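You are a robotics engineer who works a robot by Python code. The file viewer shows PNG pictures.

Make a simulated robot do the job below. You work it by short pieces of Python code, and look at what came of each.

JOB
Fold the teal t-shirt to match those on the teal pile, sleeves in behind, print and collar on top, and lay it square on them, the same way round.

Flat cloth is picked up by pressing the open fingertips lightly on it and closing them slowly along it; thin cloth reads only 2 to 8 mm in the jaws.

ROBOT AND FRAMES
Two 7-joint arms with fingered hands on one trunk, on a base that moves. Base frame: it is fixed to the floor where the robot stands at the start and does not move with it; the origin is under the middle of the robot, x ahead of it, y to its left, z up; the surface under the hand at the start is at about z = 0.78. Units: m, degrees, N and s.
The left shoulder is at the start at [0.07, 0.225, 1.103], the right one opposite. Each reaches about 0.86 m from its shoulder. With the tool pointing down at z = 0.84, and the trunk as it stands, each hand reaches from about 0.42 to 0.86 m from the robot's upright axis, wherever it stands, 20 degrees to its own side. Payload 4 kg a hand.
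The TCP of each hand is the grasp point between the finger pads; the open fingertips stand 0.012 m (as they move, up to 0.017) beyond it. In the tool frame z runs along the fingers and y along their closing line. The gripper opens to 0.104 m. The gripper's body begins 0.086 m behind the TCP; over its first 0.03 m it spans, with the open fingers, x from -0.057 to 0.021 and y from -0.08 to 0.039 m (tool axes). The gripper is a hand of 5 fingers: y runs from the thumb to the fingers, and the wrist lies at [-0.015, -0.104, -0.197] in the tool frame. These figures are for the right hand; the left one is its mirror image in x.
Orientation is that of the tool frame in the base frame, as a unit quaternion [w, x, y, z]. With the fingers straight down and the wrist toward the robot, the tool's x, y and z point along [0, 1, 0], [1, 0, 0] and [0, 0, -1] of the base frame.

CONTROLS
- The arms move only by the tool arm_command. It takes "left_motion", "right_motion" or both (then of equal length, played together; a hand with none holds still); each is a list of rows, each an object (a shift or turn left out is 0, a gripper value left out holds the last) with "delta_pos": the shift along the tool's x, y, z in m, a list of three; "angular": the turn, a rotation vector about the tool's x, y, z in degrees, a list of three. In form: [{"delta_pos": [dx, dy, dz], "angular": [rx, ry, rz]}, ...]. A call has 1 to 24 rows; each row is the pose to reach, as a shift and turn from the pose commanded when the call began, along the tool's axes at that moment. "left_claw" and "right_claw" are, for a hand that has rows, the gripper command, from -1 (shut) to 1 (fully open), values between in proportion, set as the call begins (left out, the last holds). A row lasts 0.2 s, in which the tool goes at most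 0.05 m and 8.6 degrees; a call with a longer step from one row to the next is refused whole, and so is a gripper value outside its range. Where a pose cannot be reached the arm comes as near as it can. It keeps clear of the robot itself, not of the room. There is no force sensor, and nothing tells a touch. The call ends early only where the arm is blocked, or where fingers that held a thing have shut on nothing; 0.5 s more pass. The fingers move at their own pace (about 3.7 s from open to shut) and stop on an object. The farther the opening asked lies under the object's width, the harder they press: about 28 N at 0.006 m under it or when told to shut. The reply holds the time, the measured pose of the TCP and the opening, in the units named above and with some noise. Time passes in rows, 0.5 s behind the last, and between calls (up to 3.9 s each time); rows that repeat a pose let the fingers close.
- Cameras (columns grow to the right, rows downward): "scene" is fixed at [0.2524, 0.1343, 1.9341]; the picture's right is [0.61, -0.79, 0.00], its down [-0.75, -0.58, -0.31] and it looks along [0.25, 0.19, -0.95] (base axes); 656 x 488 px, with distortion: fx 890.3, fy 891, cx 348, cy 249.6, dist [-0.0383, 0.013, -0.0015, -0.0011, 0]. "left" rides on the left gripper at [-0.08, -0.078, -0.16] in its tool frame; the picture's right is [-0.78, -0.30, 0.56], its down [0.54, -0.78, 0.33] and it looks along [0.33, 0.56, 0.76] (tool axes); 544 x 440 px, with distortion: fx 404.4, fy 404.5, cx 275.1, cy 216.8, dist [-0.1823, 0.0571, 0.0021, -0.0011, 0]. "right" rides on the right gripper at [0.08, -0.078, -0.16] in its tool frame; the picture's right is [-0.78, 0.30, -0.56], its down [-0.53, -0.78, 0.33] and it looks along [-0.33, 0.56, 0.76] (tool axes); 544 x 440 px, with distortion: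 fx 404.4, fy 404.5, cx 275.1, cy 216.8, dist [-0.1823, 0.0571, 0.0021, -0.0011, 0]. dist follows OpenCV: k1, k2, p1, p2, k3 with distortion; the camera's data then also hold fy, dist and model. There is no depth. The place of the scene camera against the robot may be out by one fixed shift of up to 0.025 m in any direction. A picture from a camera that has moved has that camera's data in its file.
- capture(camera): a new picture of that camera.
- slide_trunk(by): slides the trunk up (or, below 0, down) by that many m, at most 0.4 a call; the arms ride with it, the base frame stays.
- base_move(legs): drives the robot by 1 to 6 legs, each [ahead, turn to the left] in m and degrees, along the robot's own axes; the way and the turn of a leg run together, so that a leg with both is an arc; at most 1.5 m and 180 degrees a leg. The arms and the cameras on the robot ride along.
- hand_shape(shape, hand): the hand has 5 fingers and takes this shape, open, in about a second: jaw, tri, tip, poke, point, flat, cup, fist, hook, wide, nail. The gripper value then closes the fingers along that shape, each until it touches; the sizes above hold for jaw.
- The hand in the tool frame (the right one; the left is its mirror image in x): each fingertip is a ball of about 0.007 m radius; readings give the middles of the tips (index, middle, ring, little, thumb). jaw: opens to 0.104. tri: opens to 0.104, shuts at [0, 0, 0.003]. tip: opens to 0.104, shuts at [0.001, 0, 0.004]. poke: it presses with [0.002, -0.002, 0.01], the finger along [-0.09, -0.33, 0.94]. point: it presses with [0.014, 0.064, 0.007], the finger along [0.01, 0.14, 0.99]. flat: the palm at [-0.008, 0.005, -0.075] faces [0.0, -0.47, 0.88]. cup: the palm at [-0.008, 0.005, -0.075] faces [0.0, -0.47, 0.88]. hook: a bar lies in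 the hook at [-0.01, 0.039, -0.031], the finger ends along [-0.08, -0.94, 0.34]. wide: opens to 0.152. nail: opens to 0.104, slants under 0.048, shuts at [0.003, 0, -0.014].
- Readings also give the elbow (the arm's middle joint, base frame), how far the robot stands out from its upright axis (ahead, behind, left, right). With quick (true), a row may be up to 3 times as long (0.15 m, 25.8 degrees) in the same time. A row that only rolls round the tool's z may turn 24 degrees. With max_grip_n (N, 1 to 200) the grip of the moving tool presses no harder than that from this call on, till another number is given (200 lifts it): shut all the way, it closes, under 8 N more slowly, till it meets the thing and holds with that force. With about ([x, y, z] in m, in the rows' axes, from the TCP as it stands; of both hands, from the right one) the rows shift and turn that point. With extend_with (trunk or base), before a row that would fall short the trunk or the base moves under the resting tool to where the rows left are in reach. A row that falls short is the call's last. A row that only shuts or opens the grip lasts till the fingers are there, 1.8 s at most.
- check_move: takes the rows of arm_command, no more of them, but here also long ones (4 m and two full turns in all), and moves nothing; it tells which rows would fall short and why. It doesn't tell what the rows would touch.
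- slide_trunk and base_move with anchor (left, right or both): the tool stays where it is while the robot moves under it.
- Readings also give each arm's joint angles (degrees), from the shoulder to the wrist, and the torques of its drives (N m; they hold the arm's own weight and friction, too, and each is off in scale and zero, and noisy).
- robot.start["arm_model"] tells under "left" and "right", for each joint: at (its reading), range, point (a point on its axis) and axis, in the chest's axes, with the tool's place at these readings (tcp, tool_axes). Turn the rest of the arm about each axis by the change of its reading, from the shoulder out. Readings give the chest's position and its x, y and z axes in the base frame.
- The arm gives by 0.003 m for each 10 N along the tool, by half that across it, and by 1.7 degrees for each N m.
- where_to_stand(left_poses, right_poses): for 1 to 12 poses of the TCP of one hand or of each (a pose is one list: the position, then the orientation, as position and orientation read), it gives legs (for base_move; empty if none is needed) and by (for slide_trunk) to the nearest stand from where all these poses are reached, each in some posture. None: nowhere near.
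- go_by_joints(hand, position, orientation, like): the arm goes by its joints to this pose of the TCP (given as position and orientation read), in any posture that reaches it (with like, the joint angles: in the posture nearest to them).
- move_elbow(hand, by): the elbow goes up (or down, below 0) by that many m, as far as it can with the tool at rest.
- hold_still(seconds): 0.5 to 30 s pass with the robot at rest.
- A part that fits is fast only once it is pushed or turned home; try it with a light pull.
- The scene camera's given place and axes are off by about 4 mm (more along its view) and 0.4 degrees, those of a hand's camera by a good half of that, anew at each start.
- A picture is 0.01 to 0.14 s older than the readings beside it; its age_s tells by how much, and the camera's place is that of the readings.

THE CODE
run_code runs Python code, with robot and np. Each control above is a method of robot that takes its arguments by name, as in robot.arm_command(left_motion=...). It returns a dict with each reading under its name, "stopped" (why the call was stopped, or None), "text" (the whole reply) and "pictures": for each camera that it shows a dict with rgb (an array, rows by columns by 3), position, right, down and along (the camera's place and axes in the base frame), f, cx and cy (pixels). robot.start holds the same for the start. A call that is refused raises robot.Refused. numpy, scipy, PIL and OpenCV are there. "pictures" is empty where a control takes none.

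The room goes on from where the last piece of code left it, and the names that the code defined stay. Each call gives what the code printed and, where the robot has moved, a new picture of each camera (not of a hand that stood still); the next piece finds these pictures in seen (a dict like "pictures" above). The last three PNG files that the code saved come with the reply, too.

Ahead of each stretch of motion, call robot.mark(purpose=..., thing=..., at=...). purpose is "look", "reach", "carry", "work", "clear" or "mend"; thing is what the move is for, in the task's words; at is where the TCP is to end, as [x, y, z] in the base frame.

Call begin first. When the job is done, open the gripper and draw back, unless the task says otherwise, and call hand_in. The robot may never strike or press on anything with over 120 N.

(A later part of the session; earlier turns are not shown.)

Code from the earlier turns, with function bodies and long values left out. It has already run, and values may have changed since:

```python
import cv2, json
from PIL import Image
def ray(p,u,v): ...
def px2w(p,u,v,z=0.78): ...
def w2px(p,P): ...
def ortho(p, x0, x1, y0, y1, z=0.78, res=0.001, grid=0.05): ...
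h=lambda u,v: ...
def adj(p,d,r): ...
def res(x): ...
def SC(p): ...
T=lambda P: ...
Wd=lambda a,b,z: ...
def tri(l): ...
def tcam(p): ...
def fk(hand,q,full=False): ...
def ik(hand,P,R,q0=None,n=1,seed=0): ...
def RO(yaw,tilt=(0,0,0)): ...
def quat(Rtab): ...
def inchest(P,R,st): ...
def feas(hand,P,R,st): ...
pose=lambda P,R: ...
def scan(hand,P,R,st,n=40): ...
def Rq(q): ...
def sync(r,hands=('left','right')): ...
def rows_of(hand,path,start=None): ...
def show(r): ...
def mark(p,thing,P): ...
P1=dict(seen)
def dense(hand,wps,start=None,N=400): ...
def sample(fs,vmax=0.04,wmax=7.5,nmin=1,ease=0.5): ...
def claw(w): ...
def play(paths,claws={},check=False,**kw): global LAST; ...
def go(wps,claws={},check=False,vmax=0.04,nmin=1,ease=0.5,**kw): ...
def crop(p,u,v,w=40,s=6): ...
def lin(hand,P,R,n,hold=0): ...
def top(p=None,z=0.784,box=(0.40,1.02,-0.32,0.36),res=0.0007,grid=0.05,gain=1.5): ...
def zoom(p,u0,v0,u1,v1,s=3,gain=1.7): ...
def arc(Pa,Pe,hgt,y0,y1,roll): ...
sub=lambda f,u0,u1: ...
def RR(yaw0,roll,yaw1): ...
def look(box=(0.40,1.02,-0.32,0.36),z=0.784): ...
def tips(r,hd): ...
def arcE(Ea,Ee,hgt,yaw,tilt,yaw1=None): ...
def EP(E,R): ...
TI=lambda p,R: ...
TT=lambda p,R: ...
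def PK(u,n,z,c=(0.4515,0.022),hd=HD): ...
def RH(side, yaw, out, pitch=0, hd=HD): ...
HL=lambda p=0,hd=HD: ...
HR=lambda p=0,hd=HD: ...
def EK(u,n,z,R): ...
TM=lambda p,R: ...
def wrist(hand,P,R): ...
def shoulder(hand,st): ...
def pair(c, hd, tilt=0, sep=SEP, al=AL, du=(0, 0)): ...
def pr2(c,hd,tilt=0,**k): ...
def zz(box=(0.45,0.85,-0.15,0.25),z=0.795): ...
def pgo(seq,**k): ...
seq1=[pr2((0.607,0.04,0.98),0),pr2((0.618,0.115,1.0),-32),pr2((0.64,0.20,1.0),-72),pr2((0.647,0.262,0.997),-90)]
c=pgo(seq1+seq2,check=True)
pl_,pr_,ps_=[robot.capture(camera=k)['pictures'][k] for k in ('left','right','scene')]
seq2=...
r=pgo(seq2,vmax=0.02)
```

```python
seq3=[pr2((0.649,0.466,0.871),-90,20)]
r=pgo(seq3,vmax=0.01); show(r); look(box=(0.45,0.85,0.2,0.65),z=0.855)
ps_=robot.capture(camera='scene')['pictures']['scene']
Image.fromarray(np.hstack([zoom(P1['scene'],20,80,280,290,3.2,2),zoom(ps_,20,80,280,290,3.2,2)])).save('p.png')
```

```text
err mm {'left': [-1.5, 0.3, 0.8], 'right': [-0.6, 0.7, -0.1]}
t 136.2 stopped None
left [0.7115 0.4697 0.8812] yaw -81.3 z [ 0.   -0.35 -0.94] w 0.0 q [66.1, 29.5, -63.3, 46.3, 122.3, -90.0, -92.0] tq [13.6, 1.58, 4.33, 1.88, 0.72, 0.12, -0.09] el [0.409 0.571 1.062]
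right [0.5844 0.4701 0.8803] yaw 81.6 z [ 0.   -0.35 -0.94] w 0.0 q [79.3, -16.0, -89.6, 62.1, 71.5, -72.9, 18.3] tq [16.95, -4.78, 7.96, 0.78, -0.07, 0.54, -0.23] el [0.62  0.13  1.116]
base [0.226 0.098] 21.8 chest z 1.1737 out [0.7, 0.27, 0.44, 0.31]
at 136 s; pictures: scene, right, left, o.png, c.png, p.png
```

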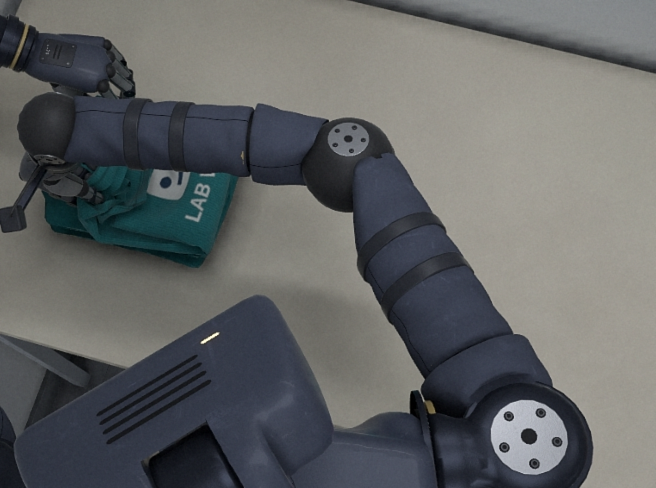

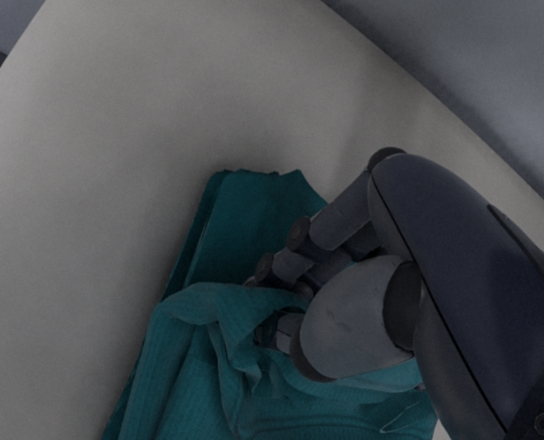

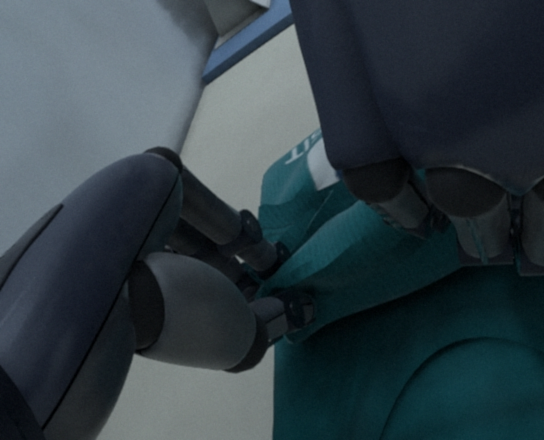

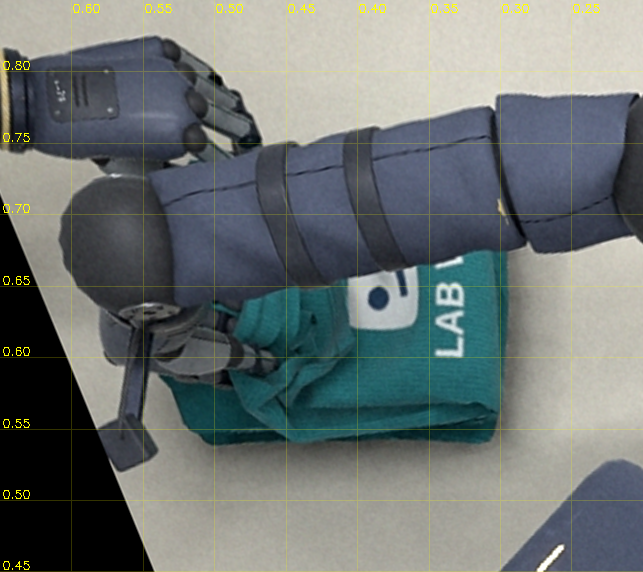

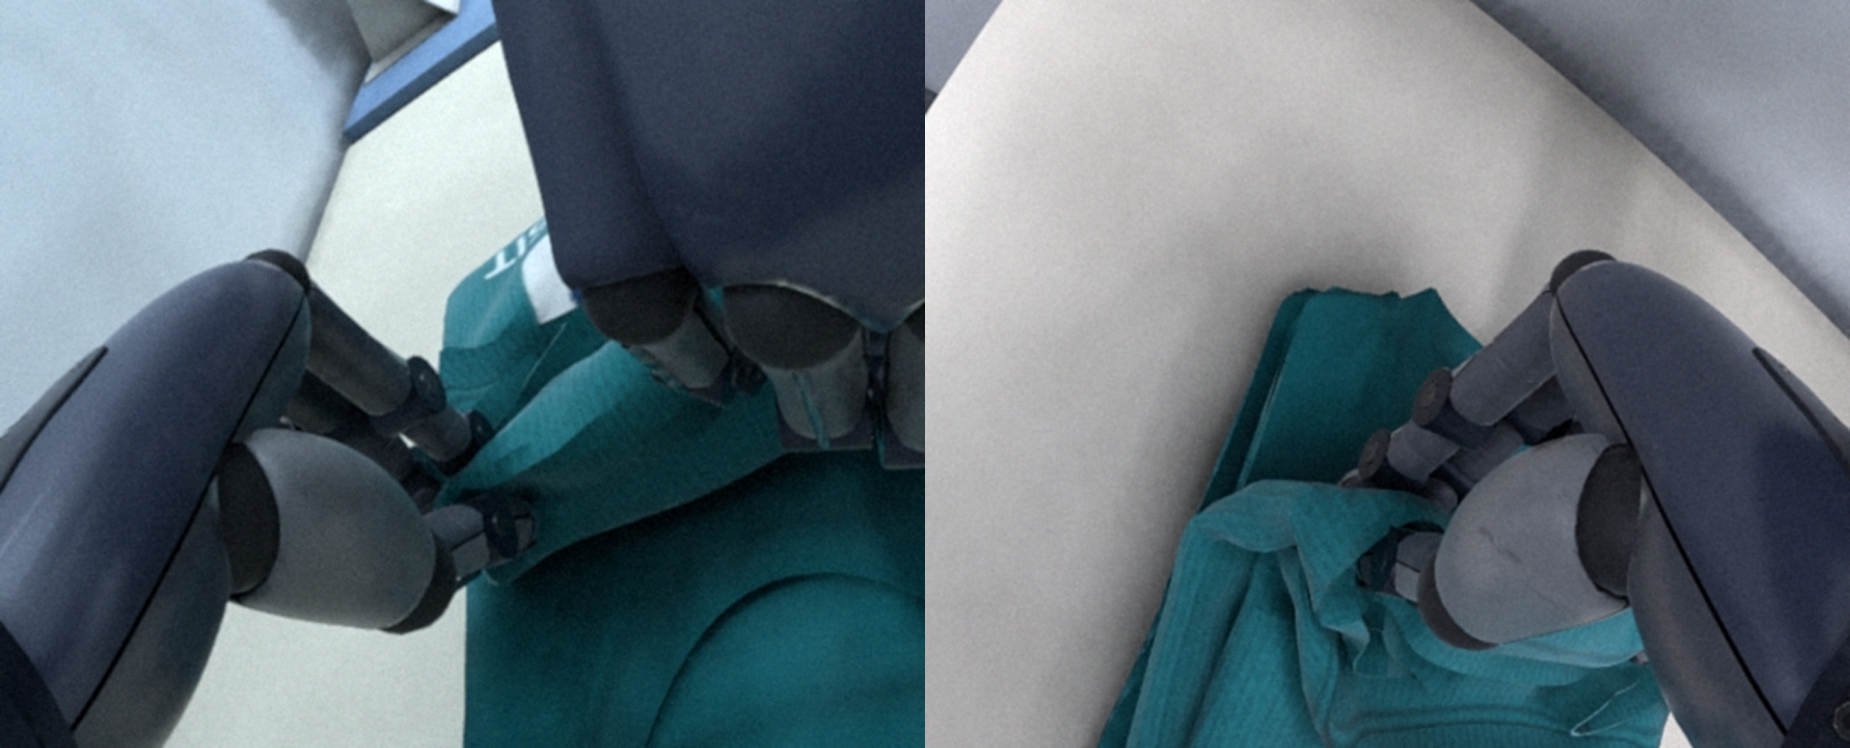

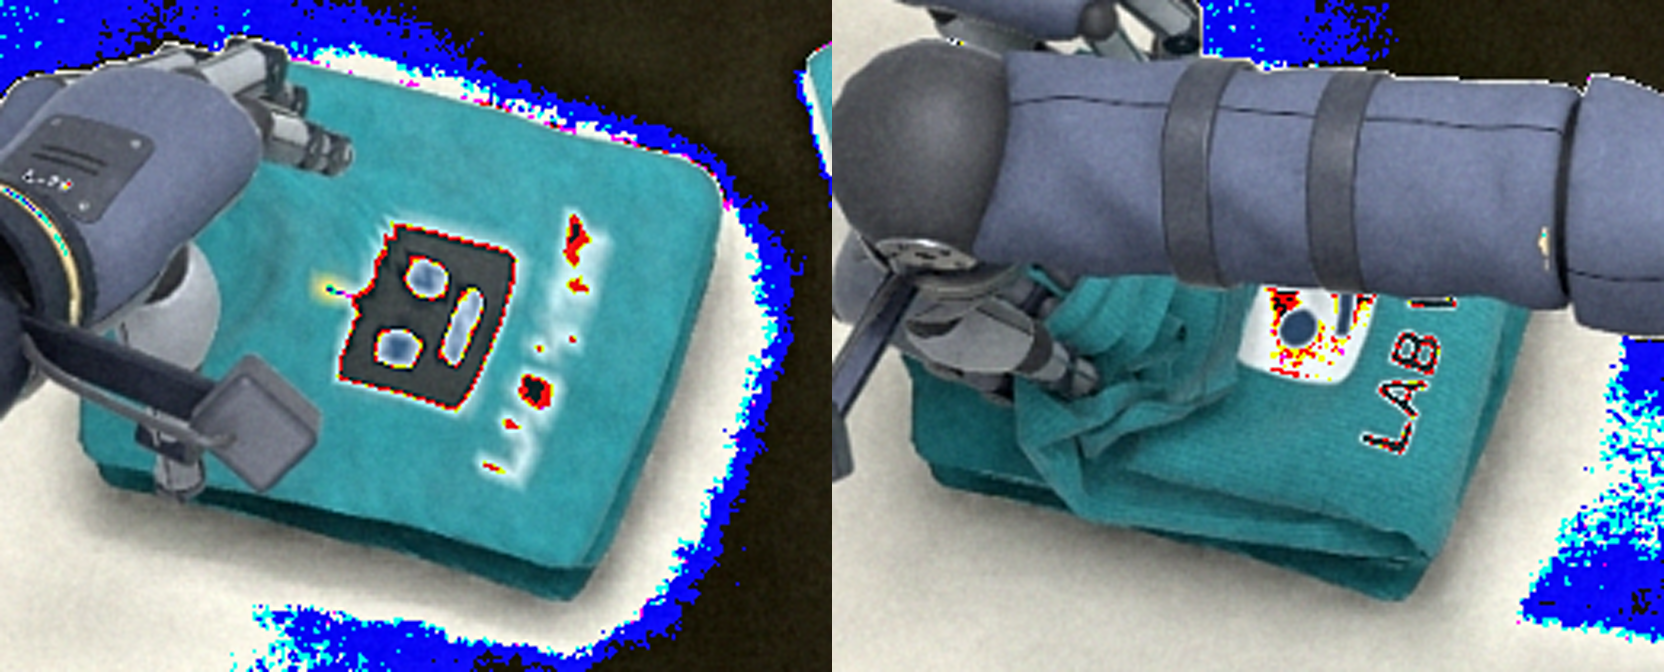

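```python
def zoom(p,u0,v0,u1,v1,s=3,gain=1.7):
    return cv2.resize(np.clip(p['rgb'][v0:v1,u0:u1].astype(float)*gain,0,255).astype('u1'),None,fx=s,fy=s,interpolation=cv2.INTER_CUBIC)
def top(p=None,z=0.784,box=(0.40,1.02,-0.32,0.36),res=0.0007,grid=0.05,gain=1.5):
    p=p or robot.capture(camera='scene')['pictures']['scene']
    q=tcam(SC(p)) if p['f']>800 else tcam(p)
    q['rgb']=np.clip(q['rgb'].astype(float)*gain,0,255).astype('u1')
    return ortho(q,*box,z=z,res=res,grid=grid)
op=pr2((0.649,0.470,0.882),-90,0)
mark('clear','teal t-shirt',(0.649,0.47,0.89))
r=play({k:lin(k,*op[k],8) for k in op},{'left':claw(0.045),'right':claw(0.045)}); show(r); print(tips(r,'left'),tips(r,'right')); look(box=(0.45,0.85,0.2,0.65),z=0.865)
```

```text
err mm {'left': [-1.4, -0.5, 0.3], 'right': [-1.0, 0.2, 0.8]}
t 138.3 stopped None
left [0.7116 0.4695 0.8923] yaw -81.8 z [-0. -0. -1.] w 0.0456 q [72.1, 33.6, -71.6, 64.0, 109.3, -81.9, -78.2] tq [13.19, 1.64, 5.73, 1.55, 0.64, 0.23, -0.02] el [0.401 0.589 1.091]
right [0.584  0.4702 0.8928] yaw 82.2 z [ 0.  0. -1.] w 0.046 q [76.3, -2.1, -89.2, 84.0, 58.0, -57.0, 31.2] tq [15.79, -3.15, 9.17, 1.79, -0.33, 0.77, -0.16] el [0.66  0.063 1.096]
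base [0.226 0.098] 21.8 chest z 1.1733 out [0.68, 0.27, 0.47, 0.31]
[[0.71  0.44  0.889]
 [0.726 0.442 0.889]
 [0.743 0.443 0.892]
 [0.758 0.444 0.905]
 [0.707 0.501 0.888]] [[0.582 0.5   0.889]
 [0.599 0.499 0.889]
 [0.615 0.496 0.893]
 [0.631 0.496 0.905]
 [0.58  0.441 0.89 ]]
at 138 s; pictures: scene, right, left, o.png, c.png
```

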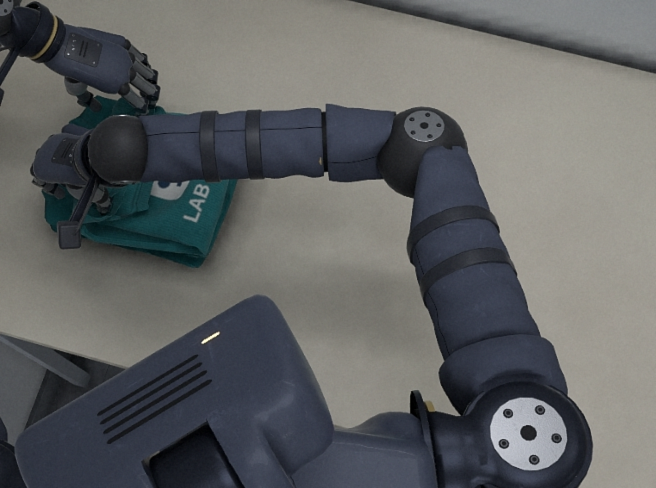

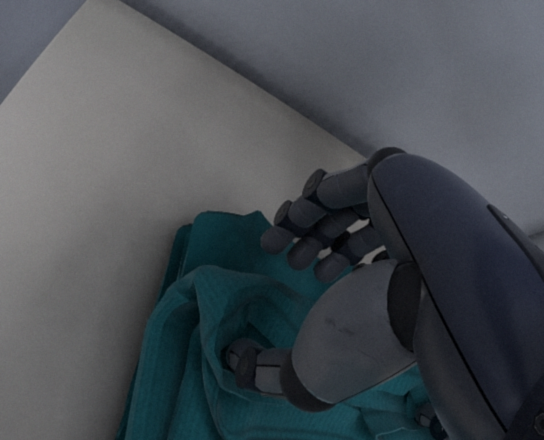

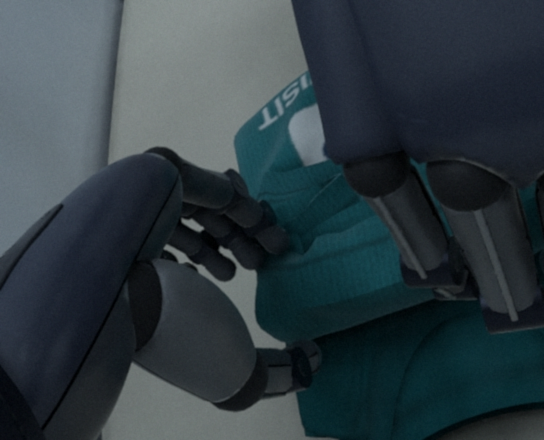

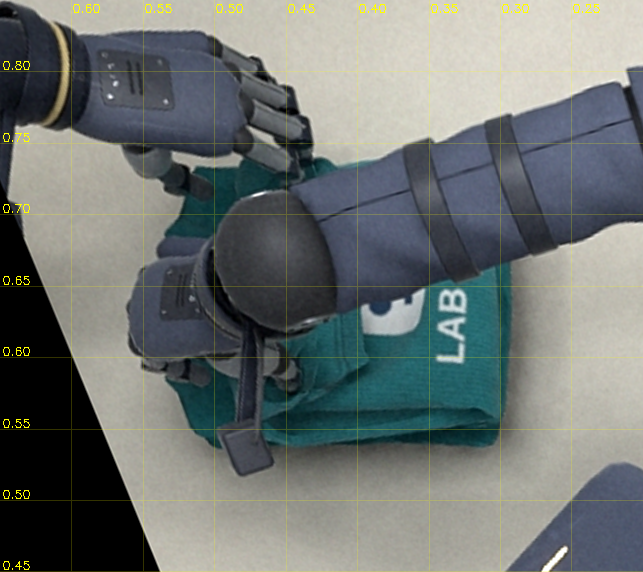

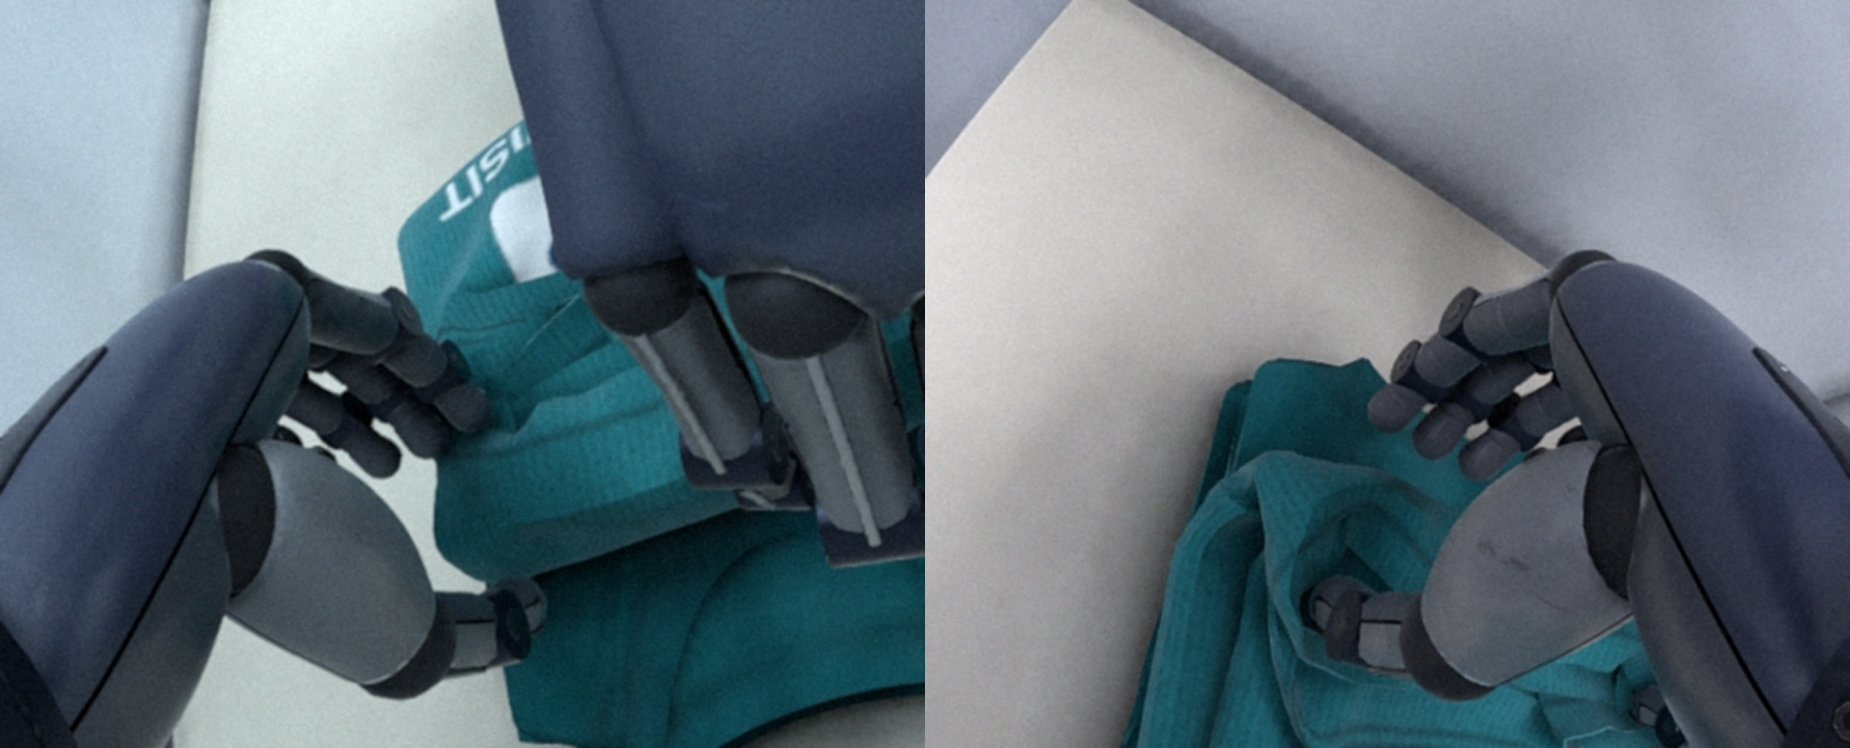

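```python
pl_,pr_,ps_=[robot.capture(camera=k)['pictures'][k] for k in ('left','right','scene')]
Image.fromarray(np.hstack([zoom(pl_,200,60,440,360,3.5,2.6),zoom(pr_,110,140,350,440,3.5,2.6)])).save('c.png')
Image.fromarray(zoom(ps_,30,80,260,280,5,2.4)).save('p.png')
for z in (0.855,0.865,0.875): print(z,'far tip',T(px2w(pl_,262,174,z)).round(3),'head corner',T(px2w(pl_,288,120,z)).round(3),'T',T(px2w(pl_,260,128,z)).round(3),'| near tip',T(px2w(SC(ps_),146,213,z)).round(3),'head corner',T(px2w(SC(ps_),180,201,z)).round(3),'L',T(px2w(SC(ps_),196,223,z)).round(3))
```

```text
0.855 far tip [0.729 0.368 0.855] head corner [0.699 0.336 0.855] T [0.723 0.328 0.855] | near tip [0.594 0.396 0.855] head corner [0.621 0.358 0.855] L [0.598 0.328 0.855]
0.865 far tip [0.723 0.376 0.865] head corner [0.695 0.346 0.865] T [0.717 0.339 0.865] | near tip [0.591 0.392 0.865] head corner [0.618 0.355 0.865] L [0.595 0.326 0.865]
0.875 far tip [0.718 0.385 0.875] head corner [0.691 0.357 0.875] T [0.712 0.349 0.875] | near tip [0.588 0.389 0.875] head corner [0.615 0.352 0.875] L [0.592 0.323 0.875]
at 138 s; pictures: c.png, p.png
```

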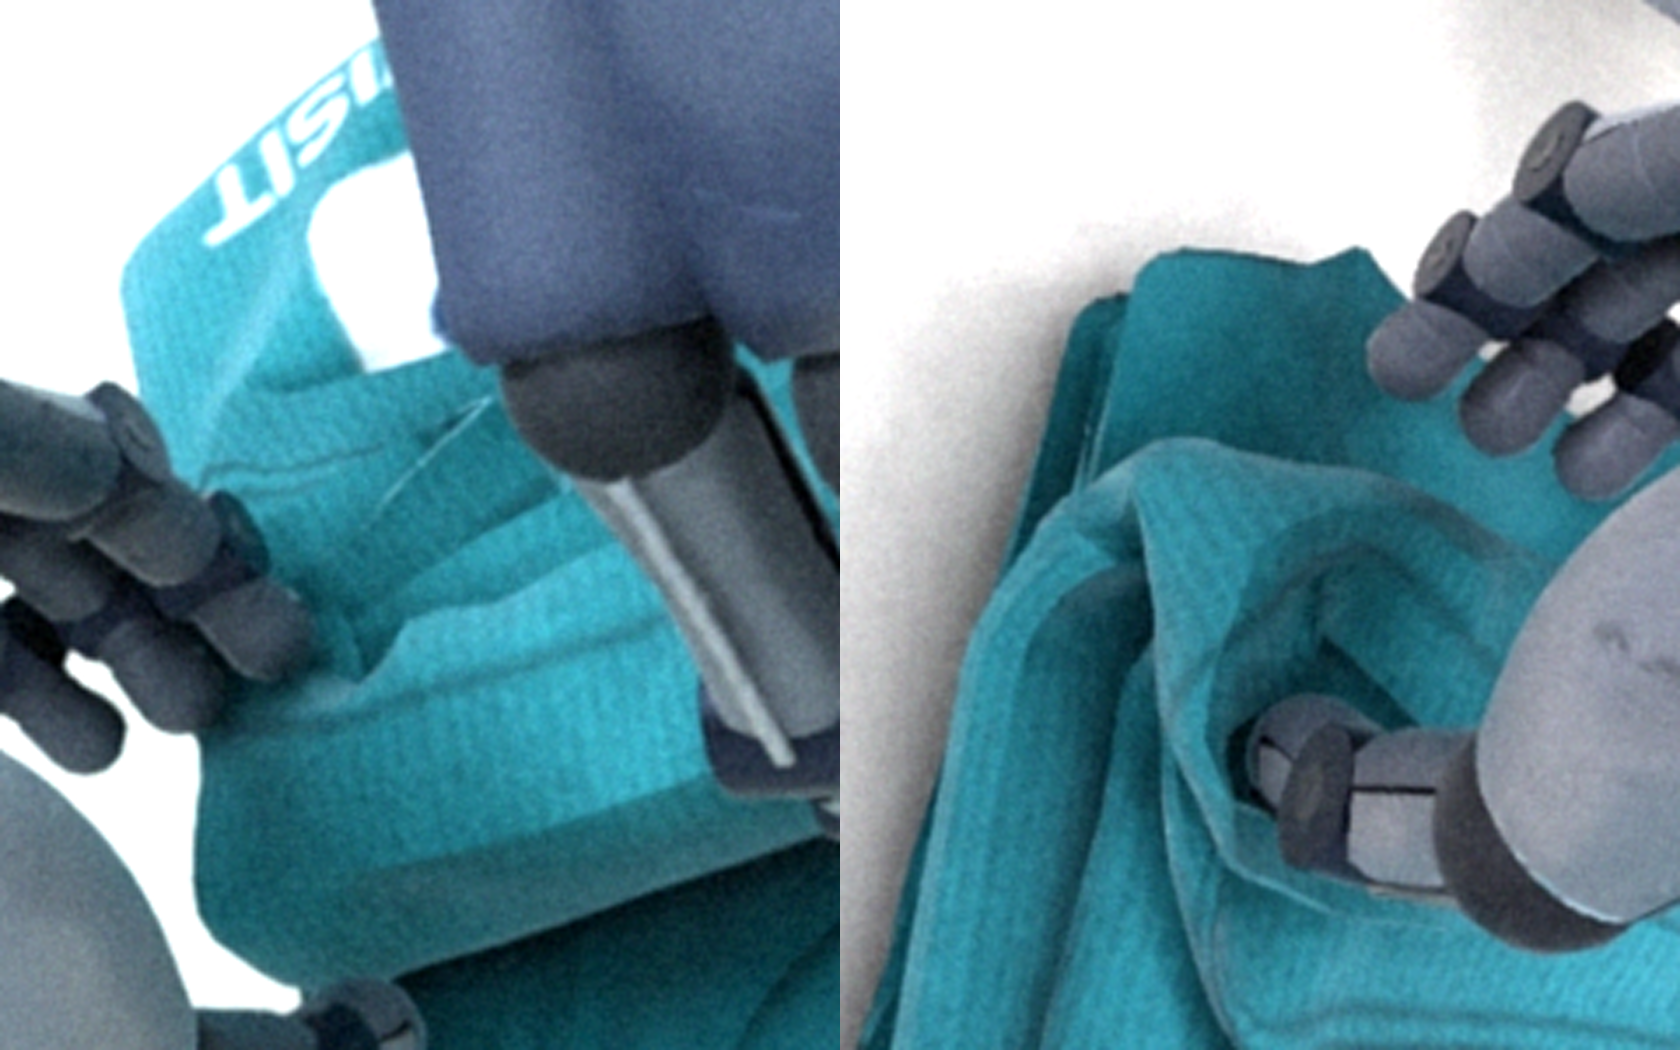

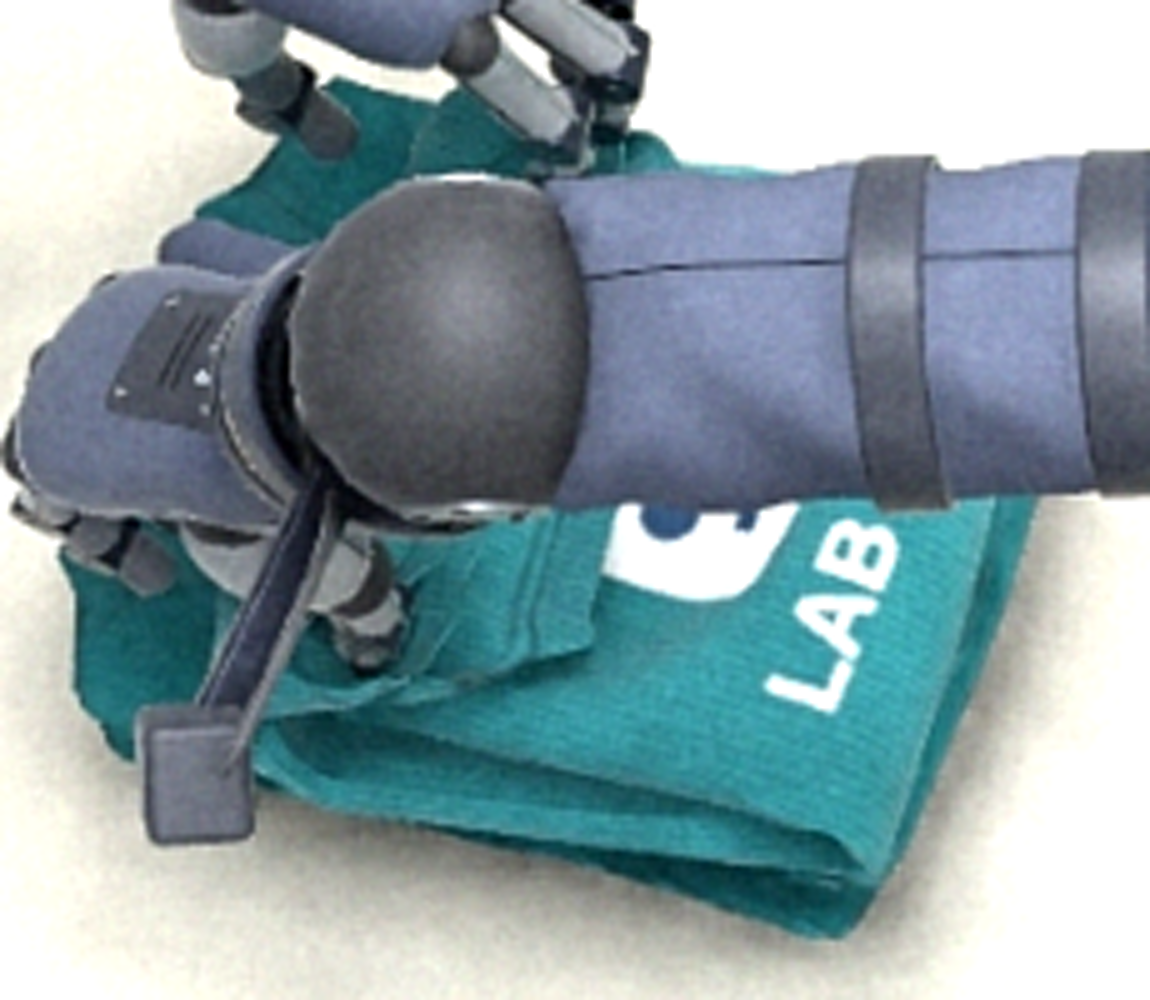

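```python
tL=np.array([0.003,0.0305,0.004]); tR=np.array([0,-0.030,0.003])
def stroke(b,zb,tilt=-18,aL=0.705,aR=0.598):
    p=pr2((0,0,0),-90,tilt); RL=p['left'][1]; RR_=p['right'][1]
    return {'left':(np.array([aL,b,zb+0.007])-RL@tL,RL),'right':(np.array([aR,b,zb+0.007])-RR_@tR,RR_)}
sA=[stroke(0.432,0.902,-6,0.713,0.587),stroke(0.408,0.897,-14),stroke(0.402,0.88,-18),stroke(0.404,0.865,-18)]
sB=[stroke(0.47,0.859,-18)]; sC=[stroke(0.52,0.853,-18),stroke(0.565,0.851,-20)]
c=pgo(sA+sB+sC,check=True)
print('L wrist',wrist('left',*sC[-1]['left']).round(3))
if 'short' not in c['text']:
    mark('work','teal t-shirt, smooth collar end out',(0.65,0.58,0.87))
    r=pgo(sA,vmax=0.025)
    r=pgo(sB,vmax=0.012,ease=0.2); show(r); look(box=(0.45,0.85,0.2,0.65),z=0.865)
```

```text
every row is in reach
left fingertips at the last pose, as now bent (base frame): [[0.431, 0.785, 0.859], [0.445, 0.794, 0.86], [0.46, 0.799, 0.864], [0.477, 0.802, 0.875], [0.407, 0.836, 0.88]]
right fingertips at the last pose, as now bent (base frame): [[0.322, 0.801, 0.878], [0.338, 0.807, 0.877], [0.354, 0.809, 0.88], [0.369, 0.811, 0.891], [0.341, 0.749, 0.858]]
L wrist [0.698 0.623 1.093]
err mm {'left': [-1.4, 1.1, 0.7], 'right': [-0.7, 1.1, 0.5]}
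err mm {'left': [-1.3, 0.2, 0.9], 'right': [-1.0, 0.2, 0.4]}
t 141.9 stopped None
left [0.6965 0.4973 0.8799] yaw -81.4 z [-0.    0.3  -0.95] w 0.046 q [76.2, 36.4, -79.7, 74.2, 96.1, -79.4, -69.1] tq [12.42, 1.34, 5.95, 0.99, 0.03, 0.29, -0.08] el [0.393 0.6   1.11 ]
right [0.6011 0.4975 0.8784] yaw 81.6 z [-0.    0.3  -0.95] w 0.046 q [67.6, 2.9, -88.0, 85.2, 41.8, -39.0, 35.5] tq [15.78, -3.76, 9.59, 3.03, -0.48, 0.88, -0.09] el [0.658 0.032 1.048]
base [0.226 0.098] 21.8 chest z 1.1729 out [0.65, 0.27, 0.48, 0.31]
at 142 s; pictures: scene, right, left, o.png, c.png
```

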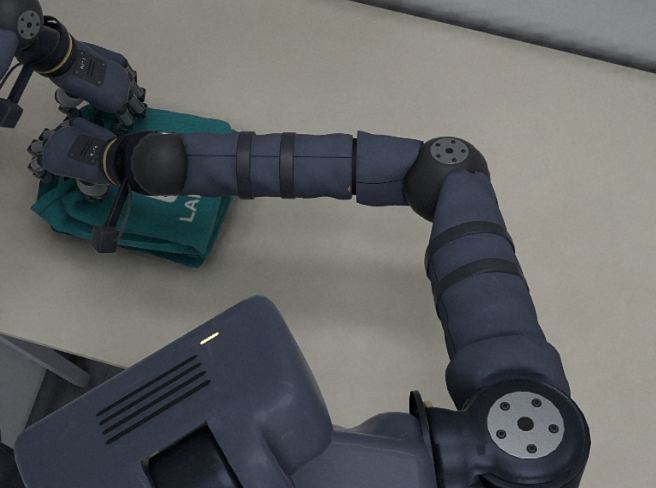

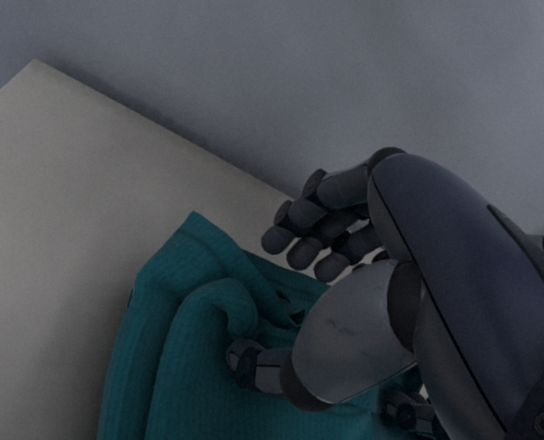

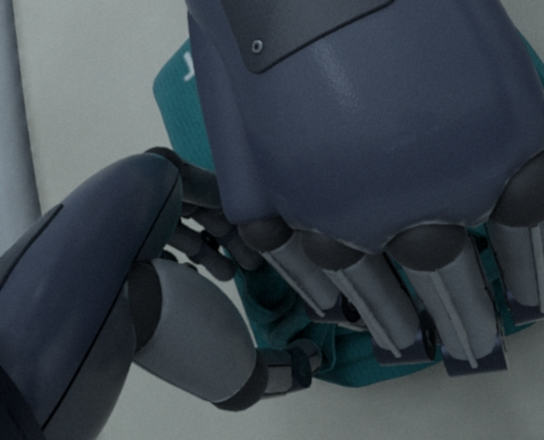

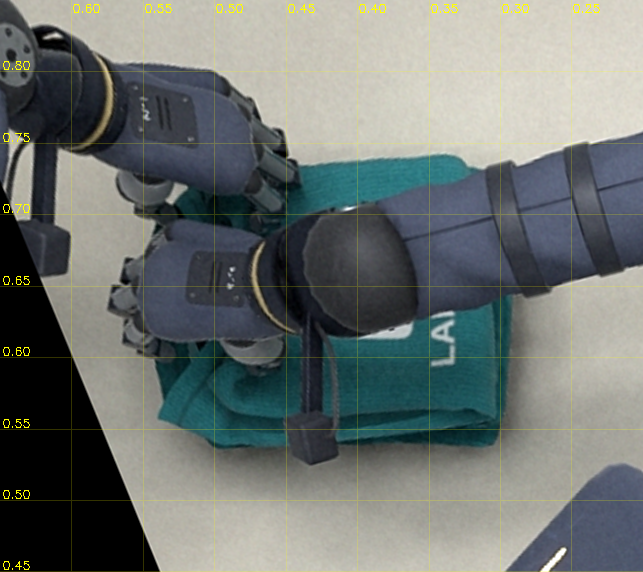

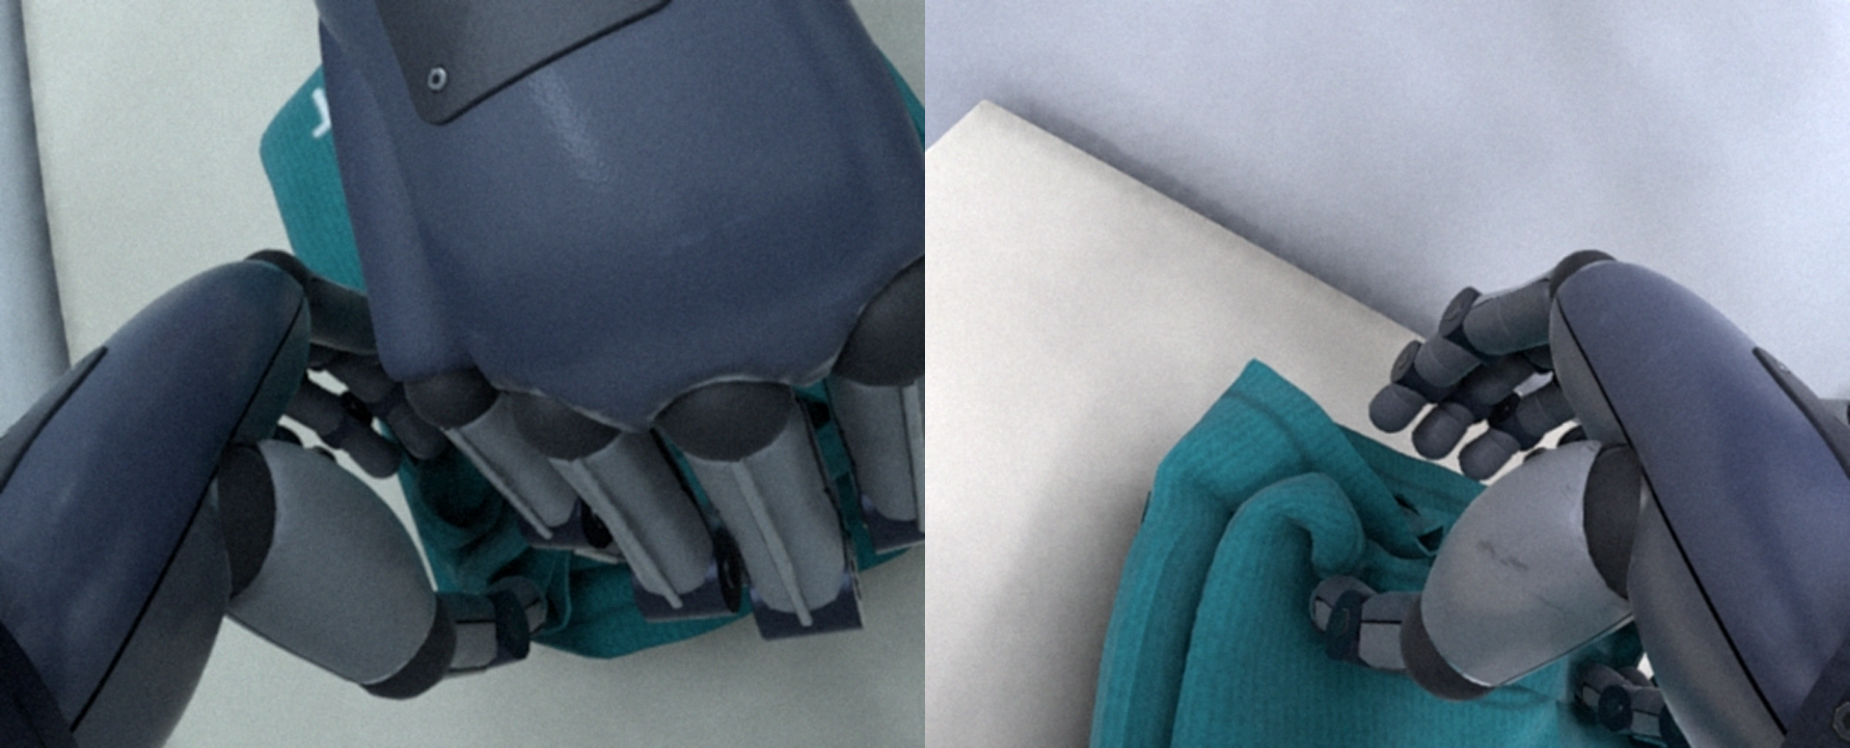

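```python
r=pgo(sC,vmax=0.014,ease=0.2); show(r); look(box=(0.45,0.85,0.2,0.65),z=0.865)
```

```text
err mm {'left': [-2.4, -1.0, 2.5], 'right': [-1.3, -1.0, 1.7]}
t 144.1 stopped None
left [0.6954 0.5907 0.8744] yaw -81.4 z [ 0.    0.33 -0.94] w 0.0449 q [77.3, 38.1, -80.4, 60.6, 97.8, -81.7, -84.3] tq [12.05, 2.11, 4.43, -0.52, -0.61, 0.09, -0.18] el [0.386 0.606 1.117]
right [0.6008 0.5909 0.8727] yaw 81.3 z [ 0.    0.33 -0.94] w 0.0452 q [69.2, -14.3, -89.8, 58.4, 50.7, -29.6, 26.6] tq [15.16, -6.52, 7.24, 1.35, -0.07, 0.93, -0.21] el [0.611 0.118 1.061]
base [0.226 0.098] 21.8 chest z 1.173 out [0.68, 0.27, 0.48, 0.31]
at 144 s; pictures: scene, right, left, o.png, c.png
```

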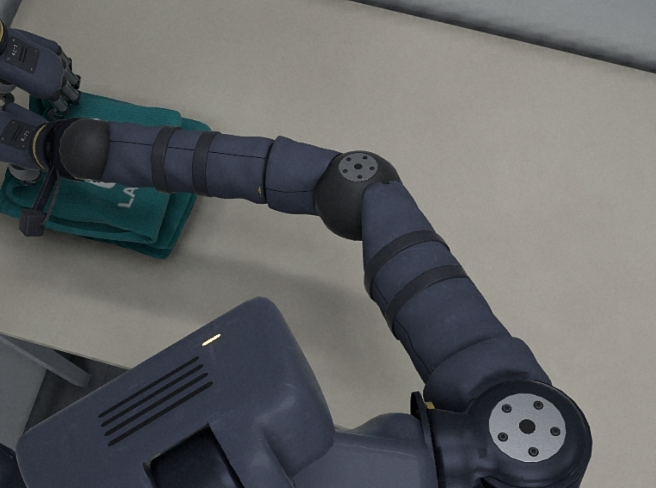

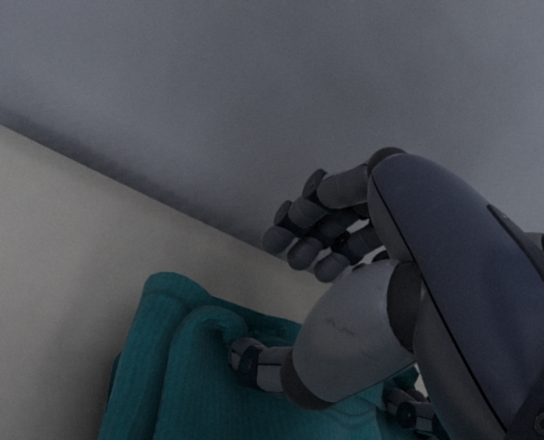

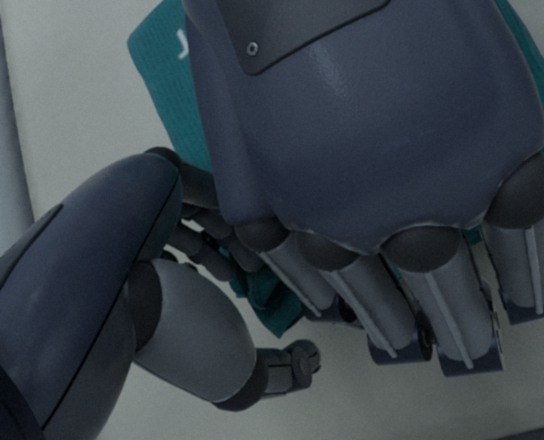

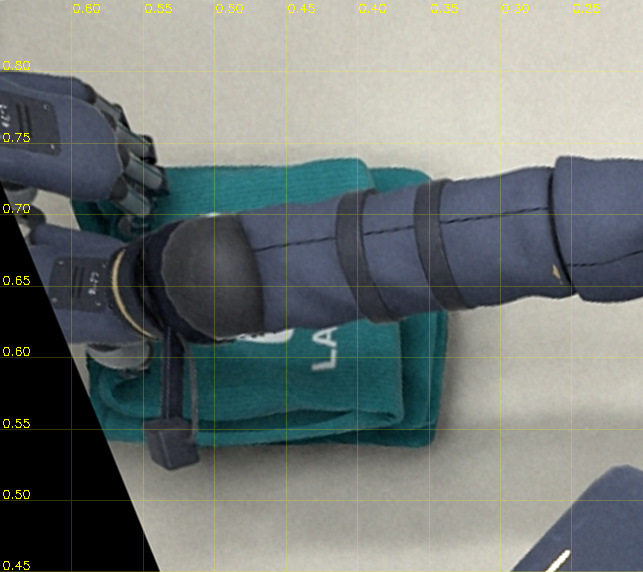

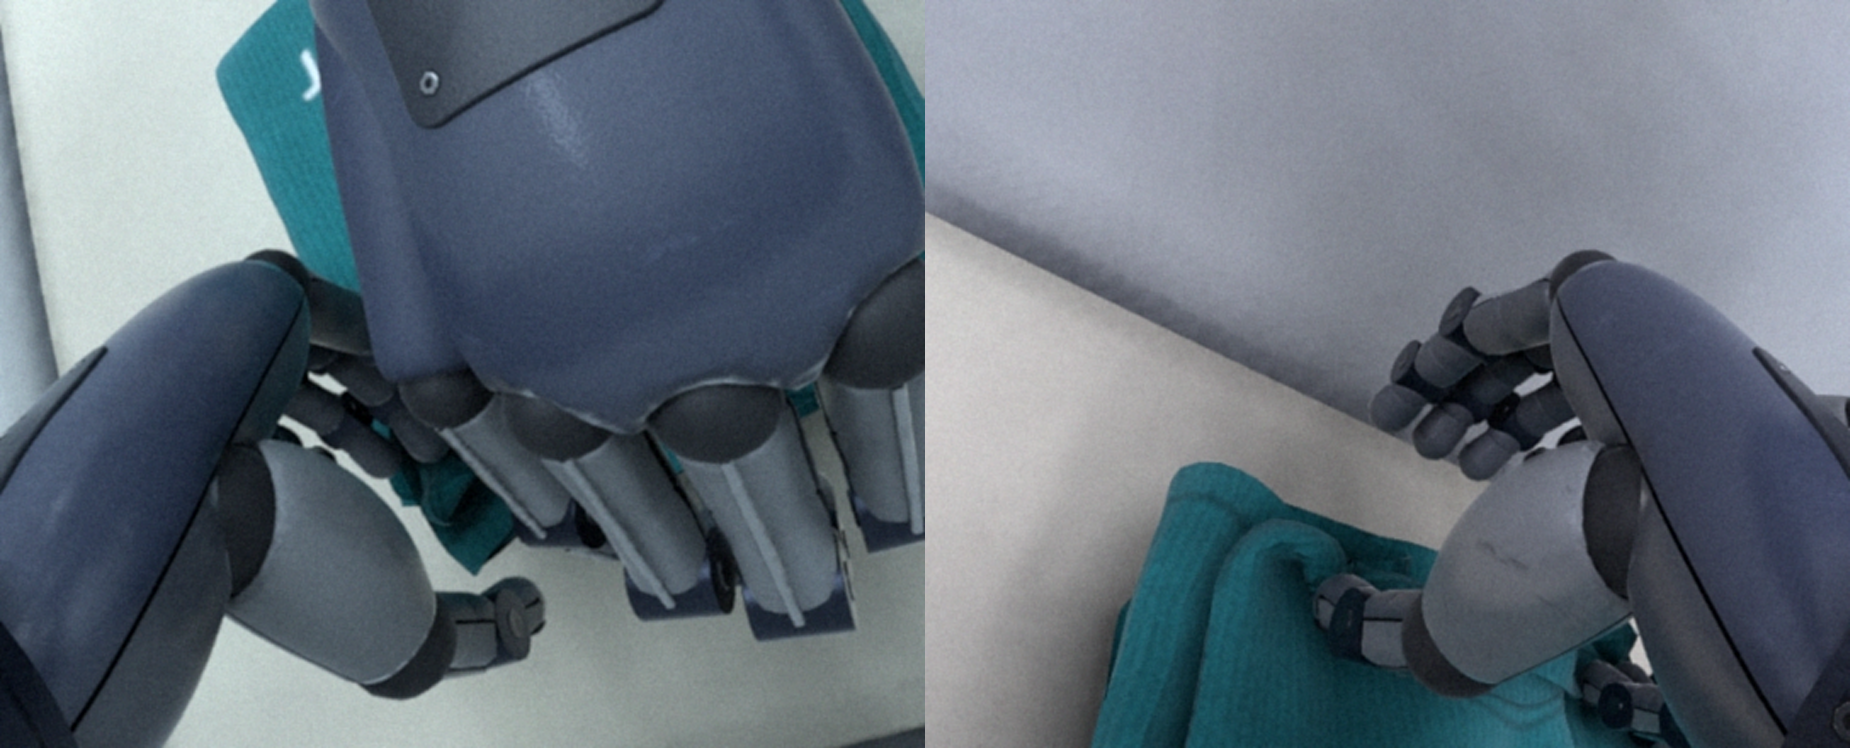

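```python
ps_=robot.capture(camera='scene')['pictures']['scene']
bx=(0.5,0.8,0.26,0.62)
Image.fromarray(np.hstack([top(P1['scene'],z=0.795,box=(0.52,0.8,0.28,0.62),res=0.0004,grid=0.02,gain=2),top(ps_,z=0.795,box=(0.52,0.8,0.28,0.62),res=0.0004,grid=0.02,gain=2)])).save('o.png')
print(tips(r,'left'),tips(r,'right'))
```

```text
[[0.694 0.564 0.861]
 [0.71  0.566 0.861]
 [0.726 0.566 0.866]
 [0.742 0.563 0.877]
 [0.691 0.621 0.881]] [[0.599 0.62  0.879]
 [0.616 0.619 0.879]
 [0.632 0.615 0.881]
 [0.648 0.61  0.893]
 [0.596 0.564 0.86 ]]
at 144 s; pictures: o.png
```

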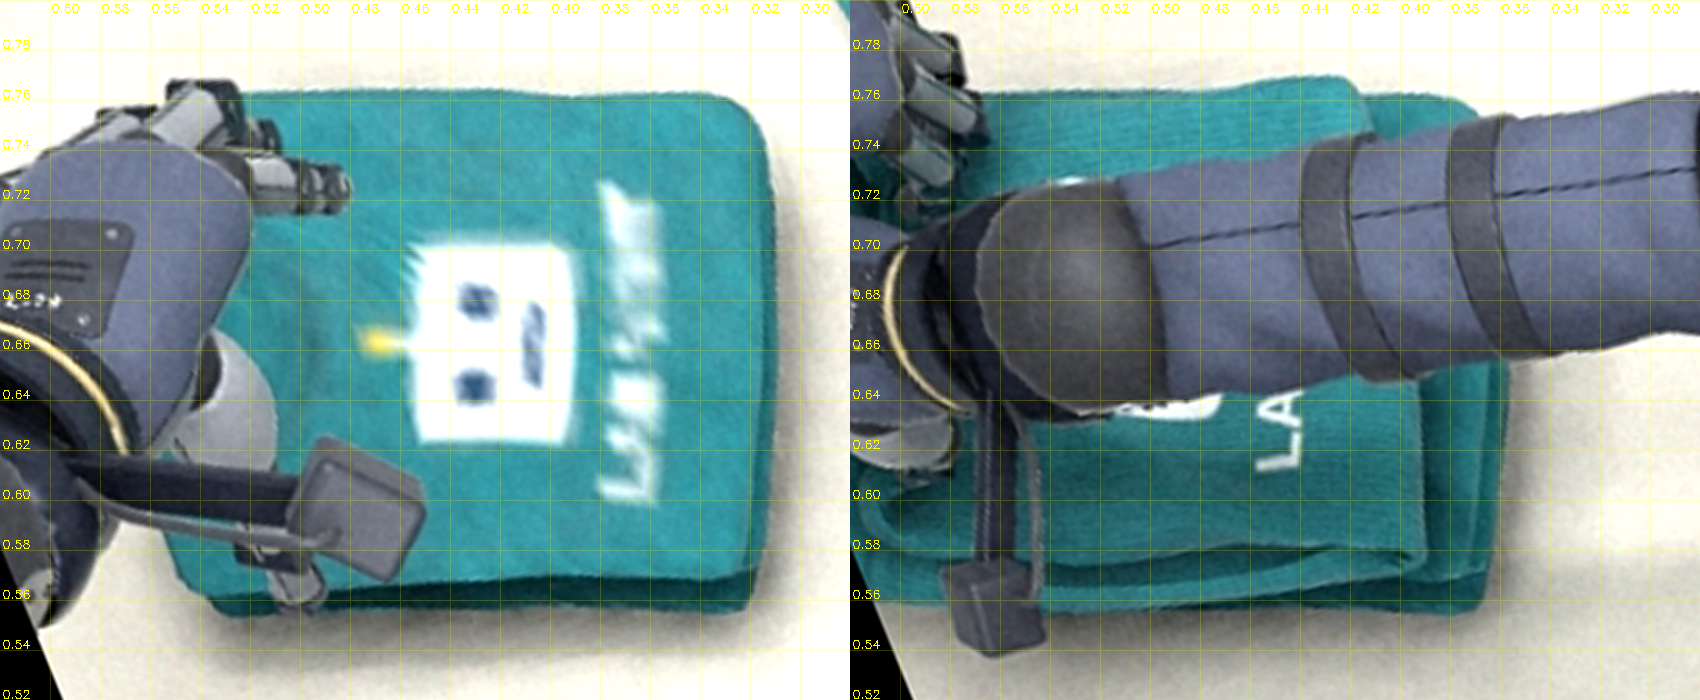

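```python
mark('mend','teal pile',(0.65,0.543,0.872))
r=pgo([stroke(0.565-0.048,0.851,-20)],vmax=0.008,ease=0.5); show(r)
ps_=robot.capture(camera='scene')['pictures']['scene']
def cmp_(ps_): Image.fromarray(np.hstack([top(P1['scene'],z=0.795,box=(0.52,0.8,0.28,0.62),res=0.0004,grid=0.02,gain=2),top(ps_,z=0.795,box=(0.52,0.8,0.28,0.62),res=0.0004,grid=0.02,gain=2)])).save('o.png')
cmp_(ps_)
```

```text
err mm {'left': [-1.8, 0.2, 0.9], 'right': [-1.0, 0.7, 0.7]}
t 146.3 stopped None
left [0.696  0.5438 0.8728] yaw -81.3 z [ 0.    0.34 -0.94] w 0.0456 q [76.4, 37.7, -80.3, 69.0, 95.6, -80.0, -75.5] tq [11.69, 0.69, 5.53, 0.7, 0.64, 0.17, -0.1] el [0.387 0.605 1.112]
right [0.6012 0.5446 0.8717] yaw 81.1 z [-0.    0.34 -0.94] w 0.0464 q [66.9, -4.8, -88.1, 73.4, 42.4, -34.0, 33.1] tq [15.72, -5.18, 7.92, 2.62, -0.16, 0.68, -0.28] el [0.638 0.071 1.045]
base [0.226 0.098] 21.8 chest z 1.173 out [0.66, 0.27, 0.48, 0.31]
at 146 s; pictures: scene, right, left, o.png
```

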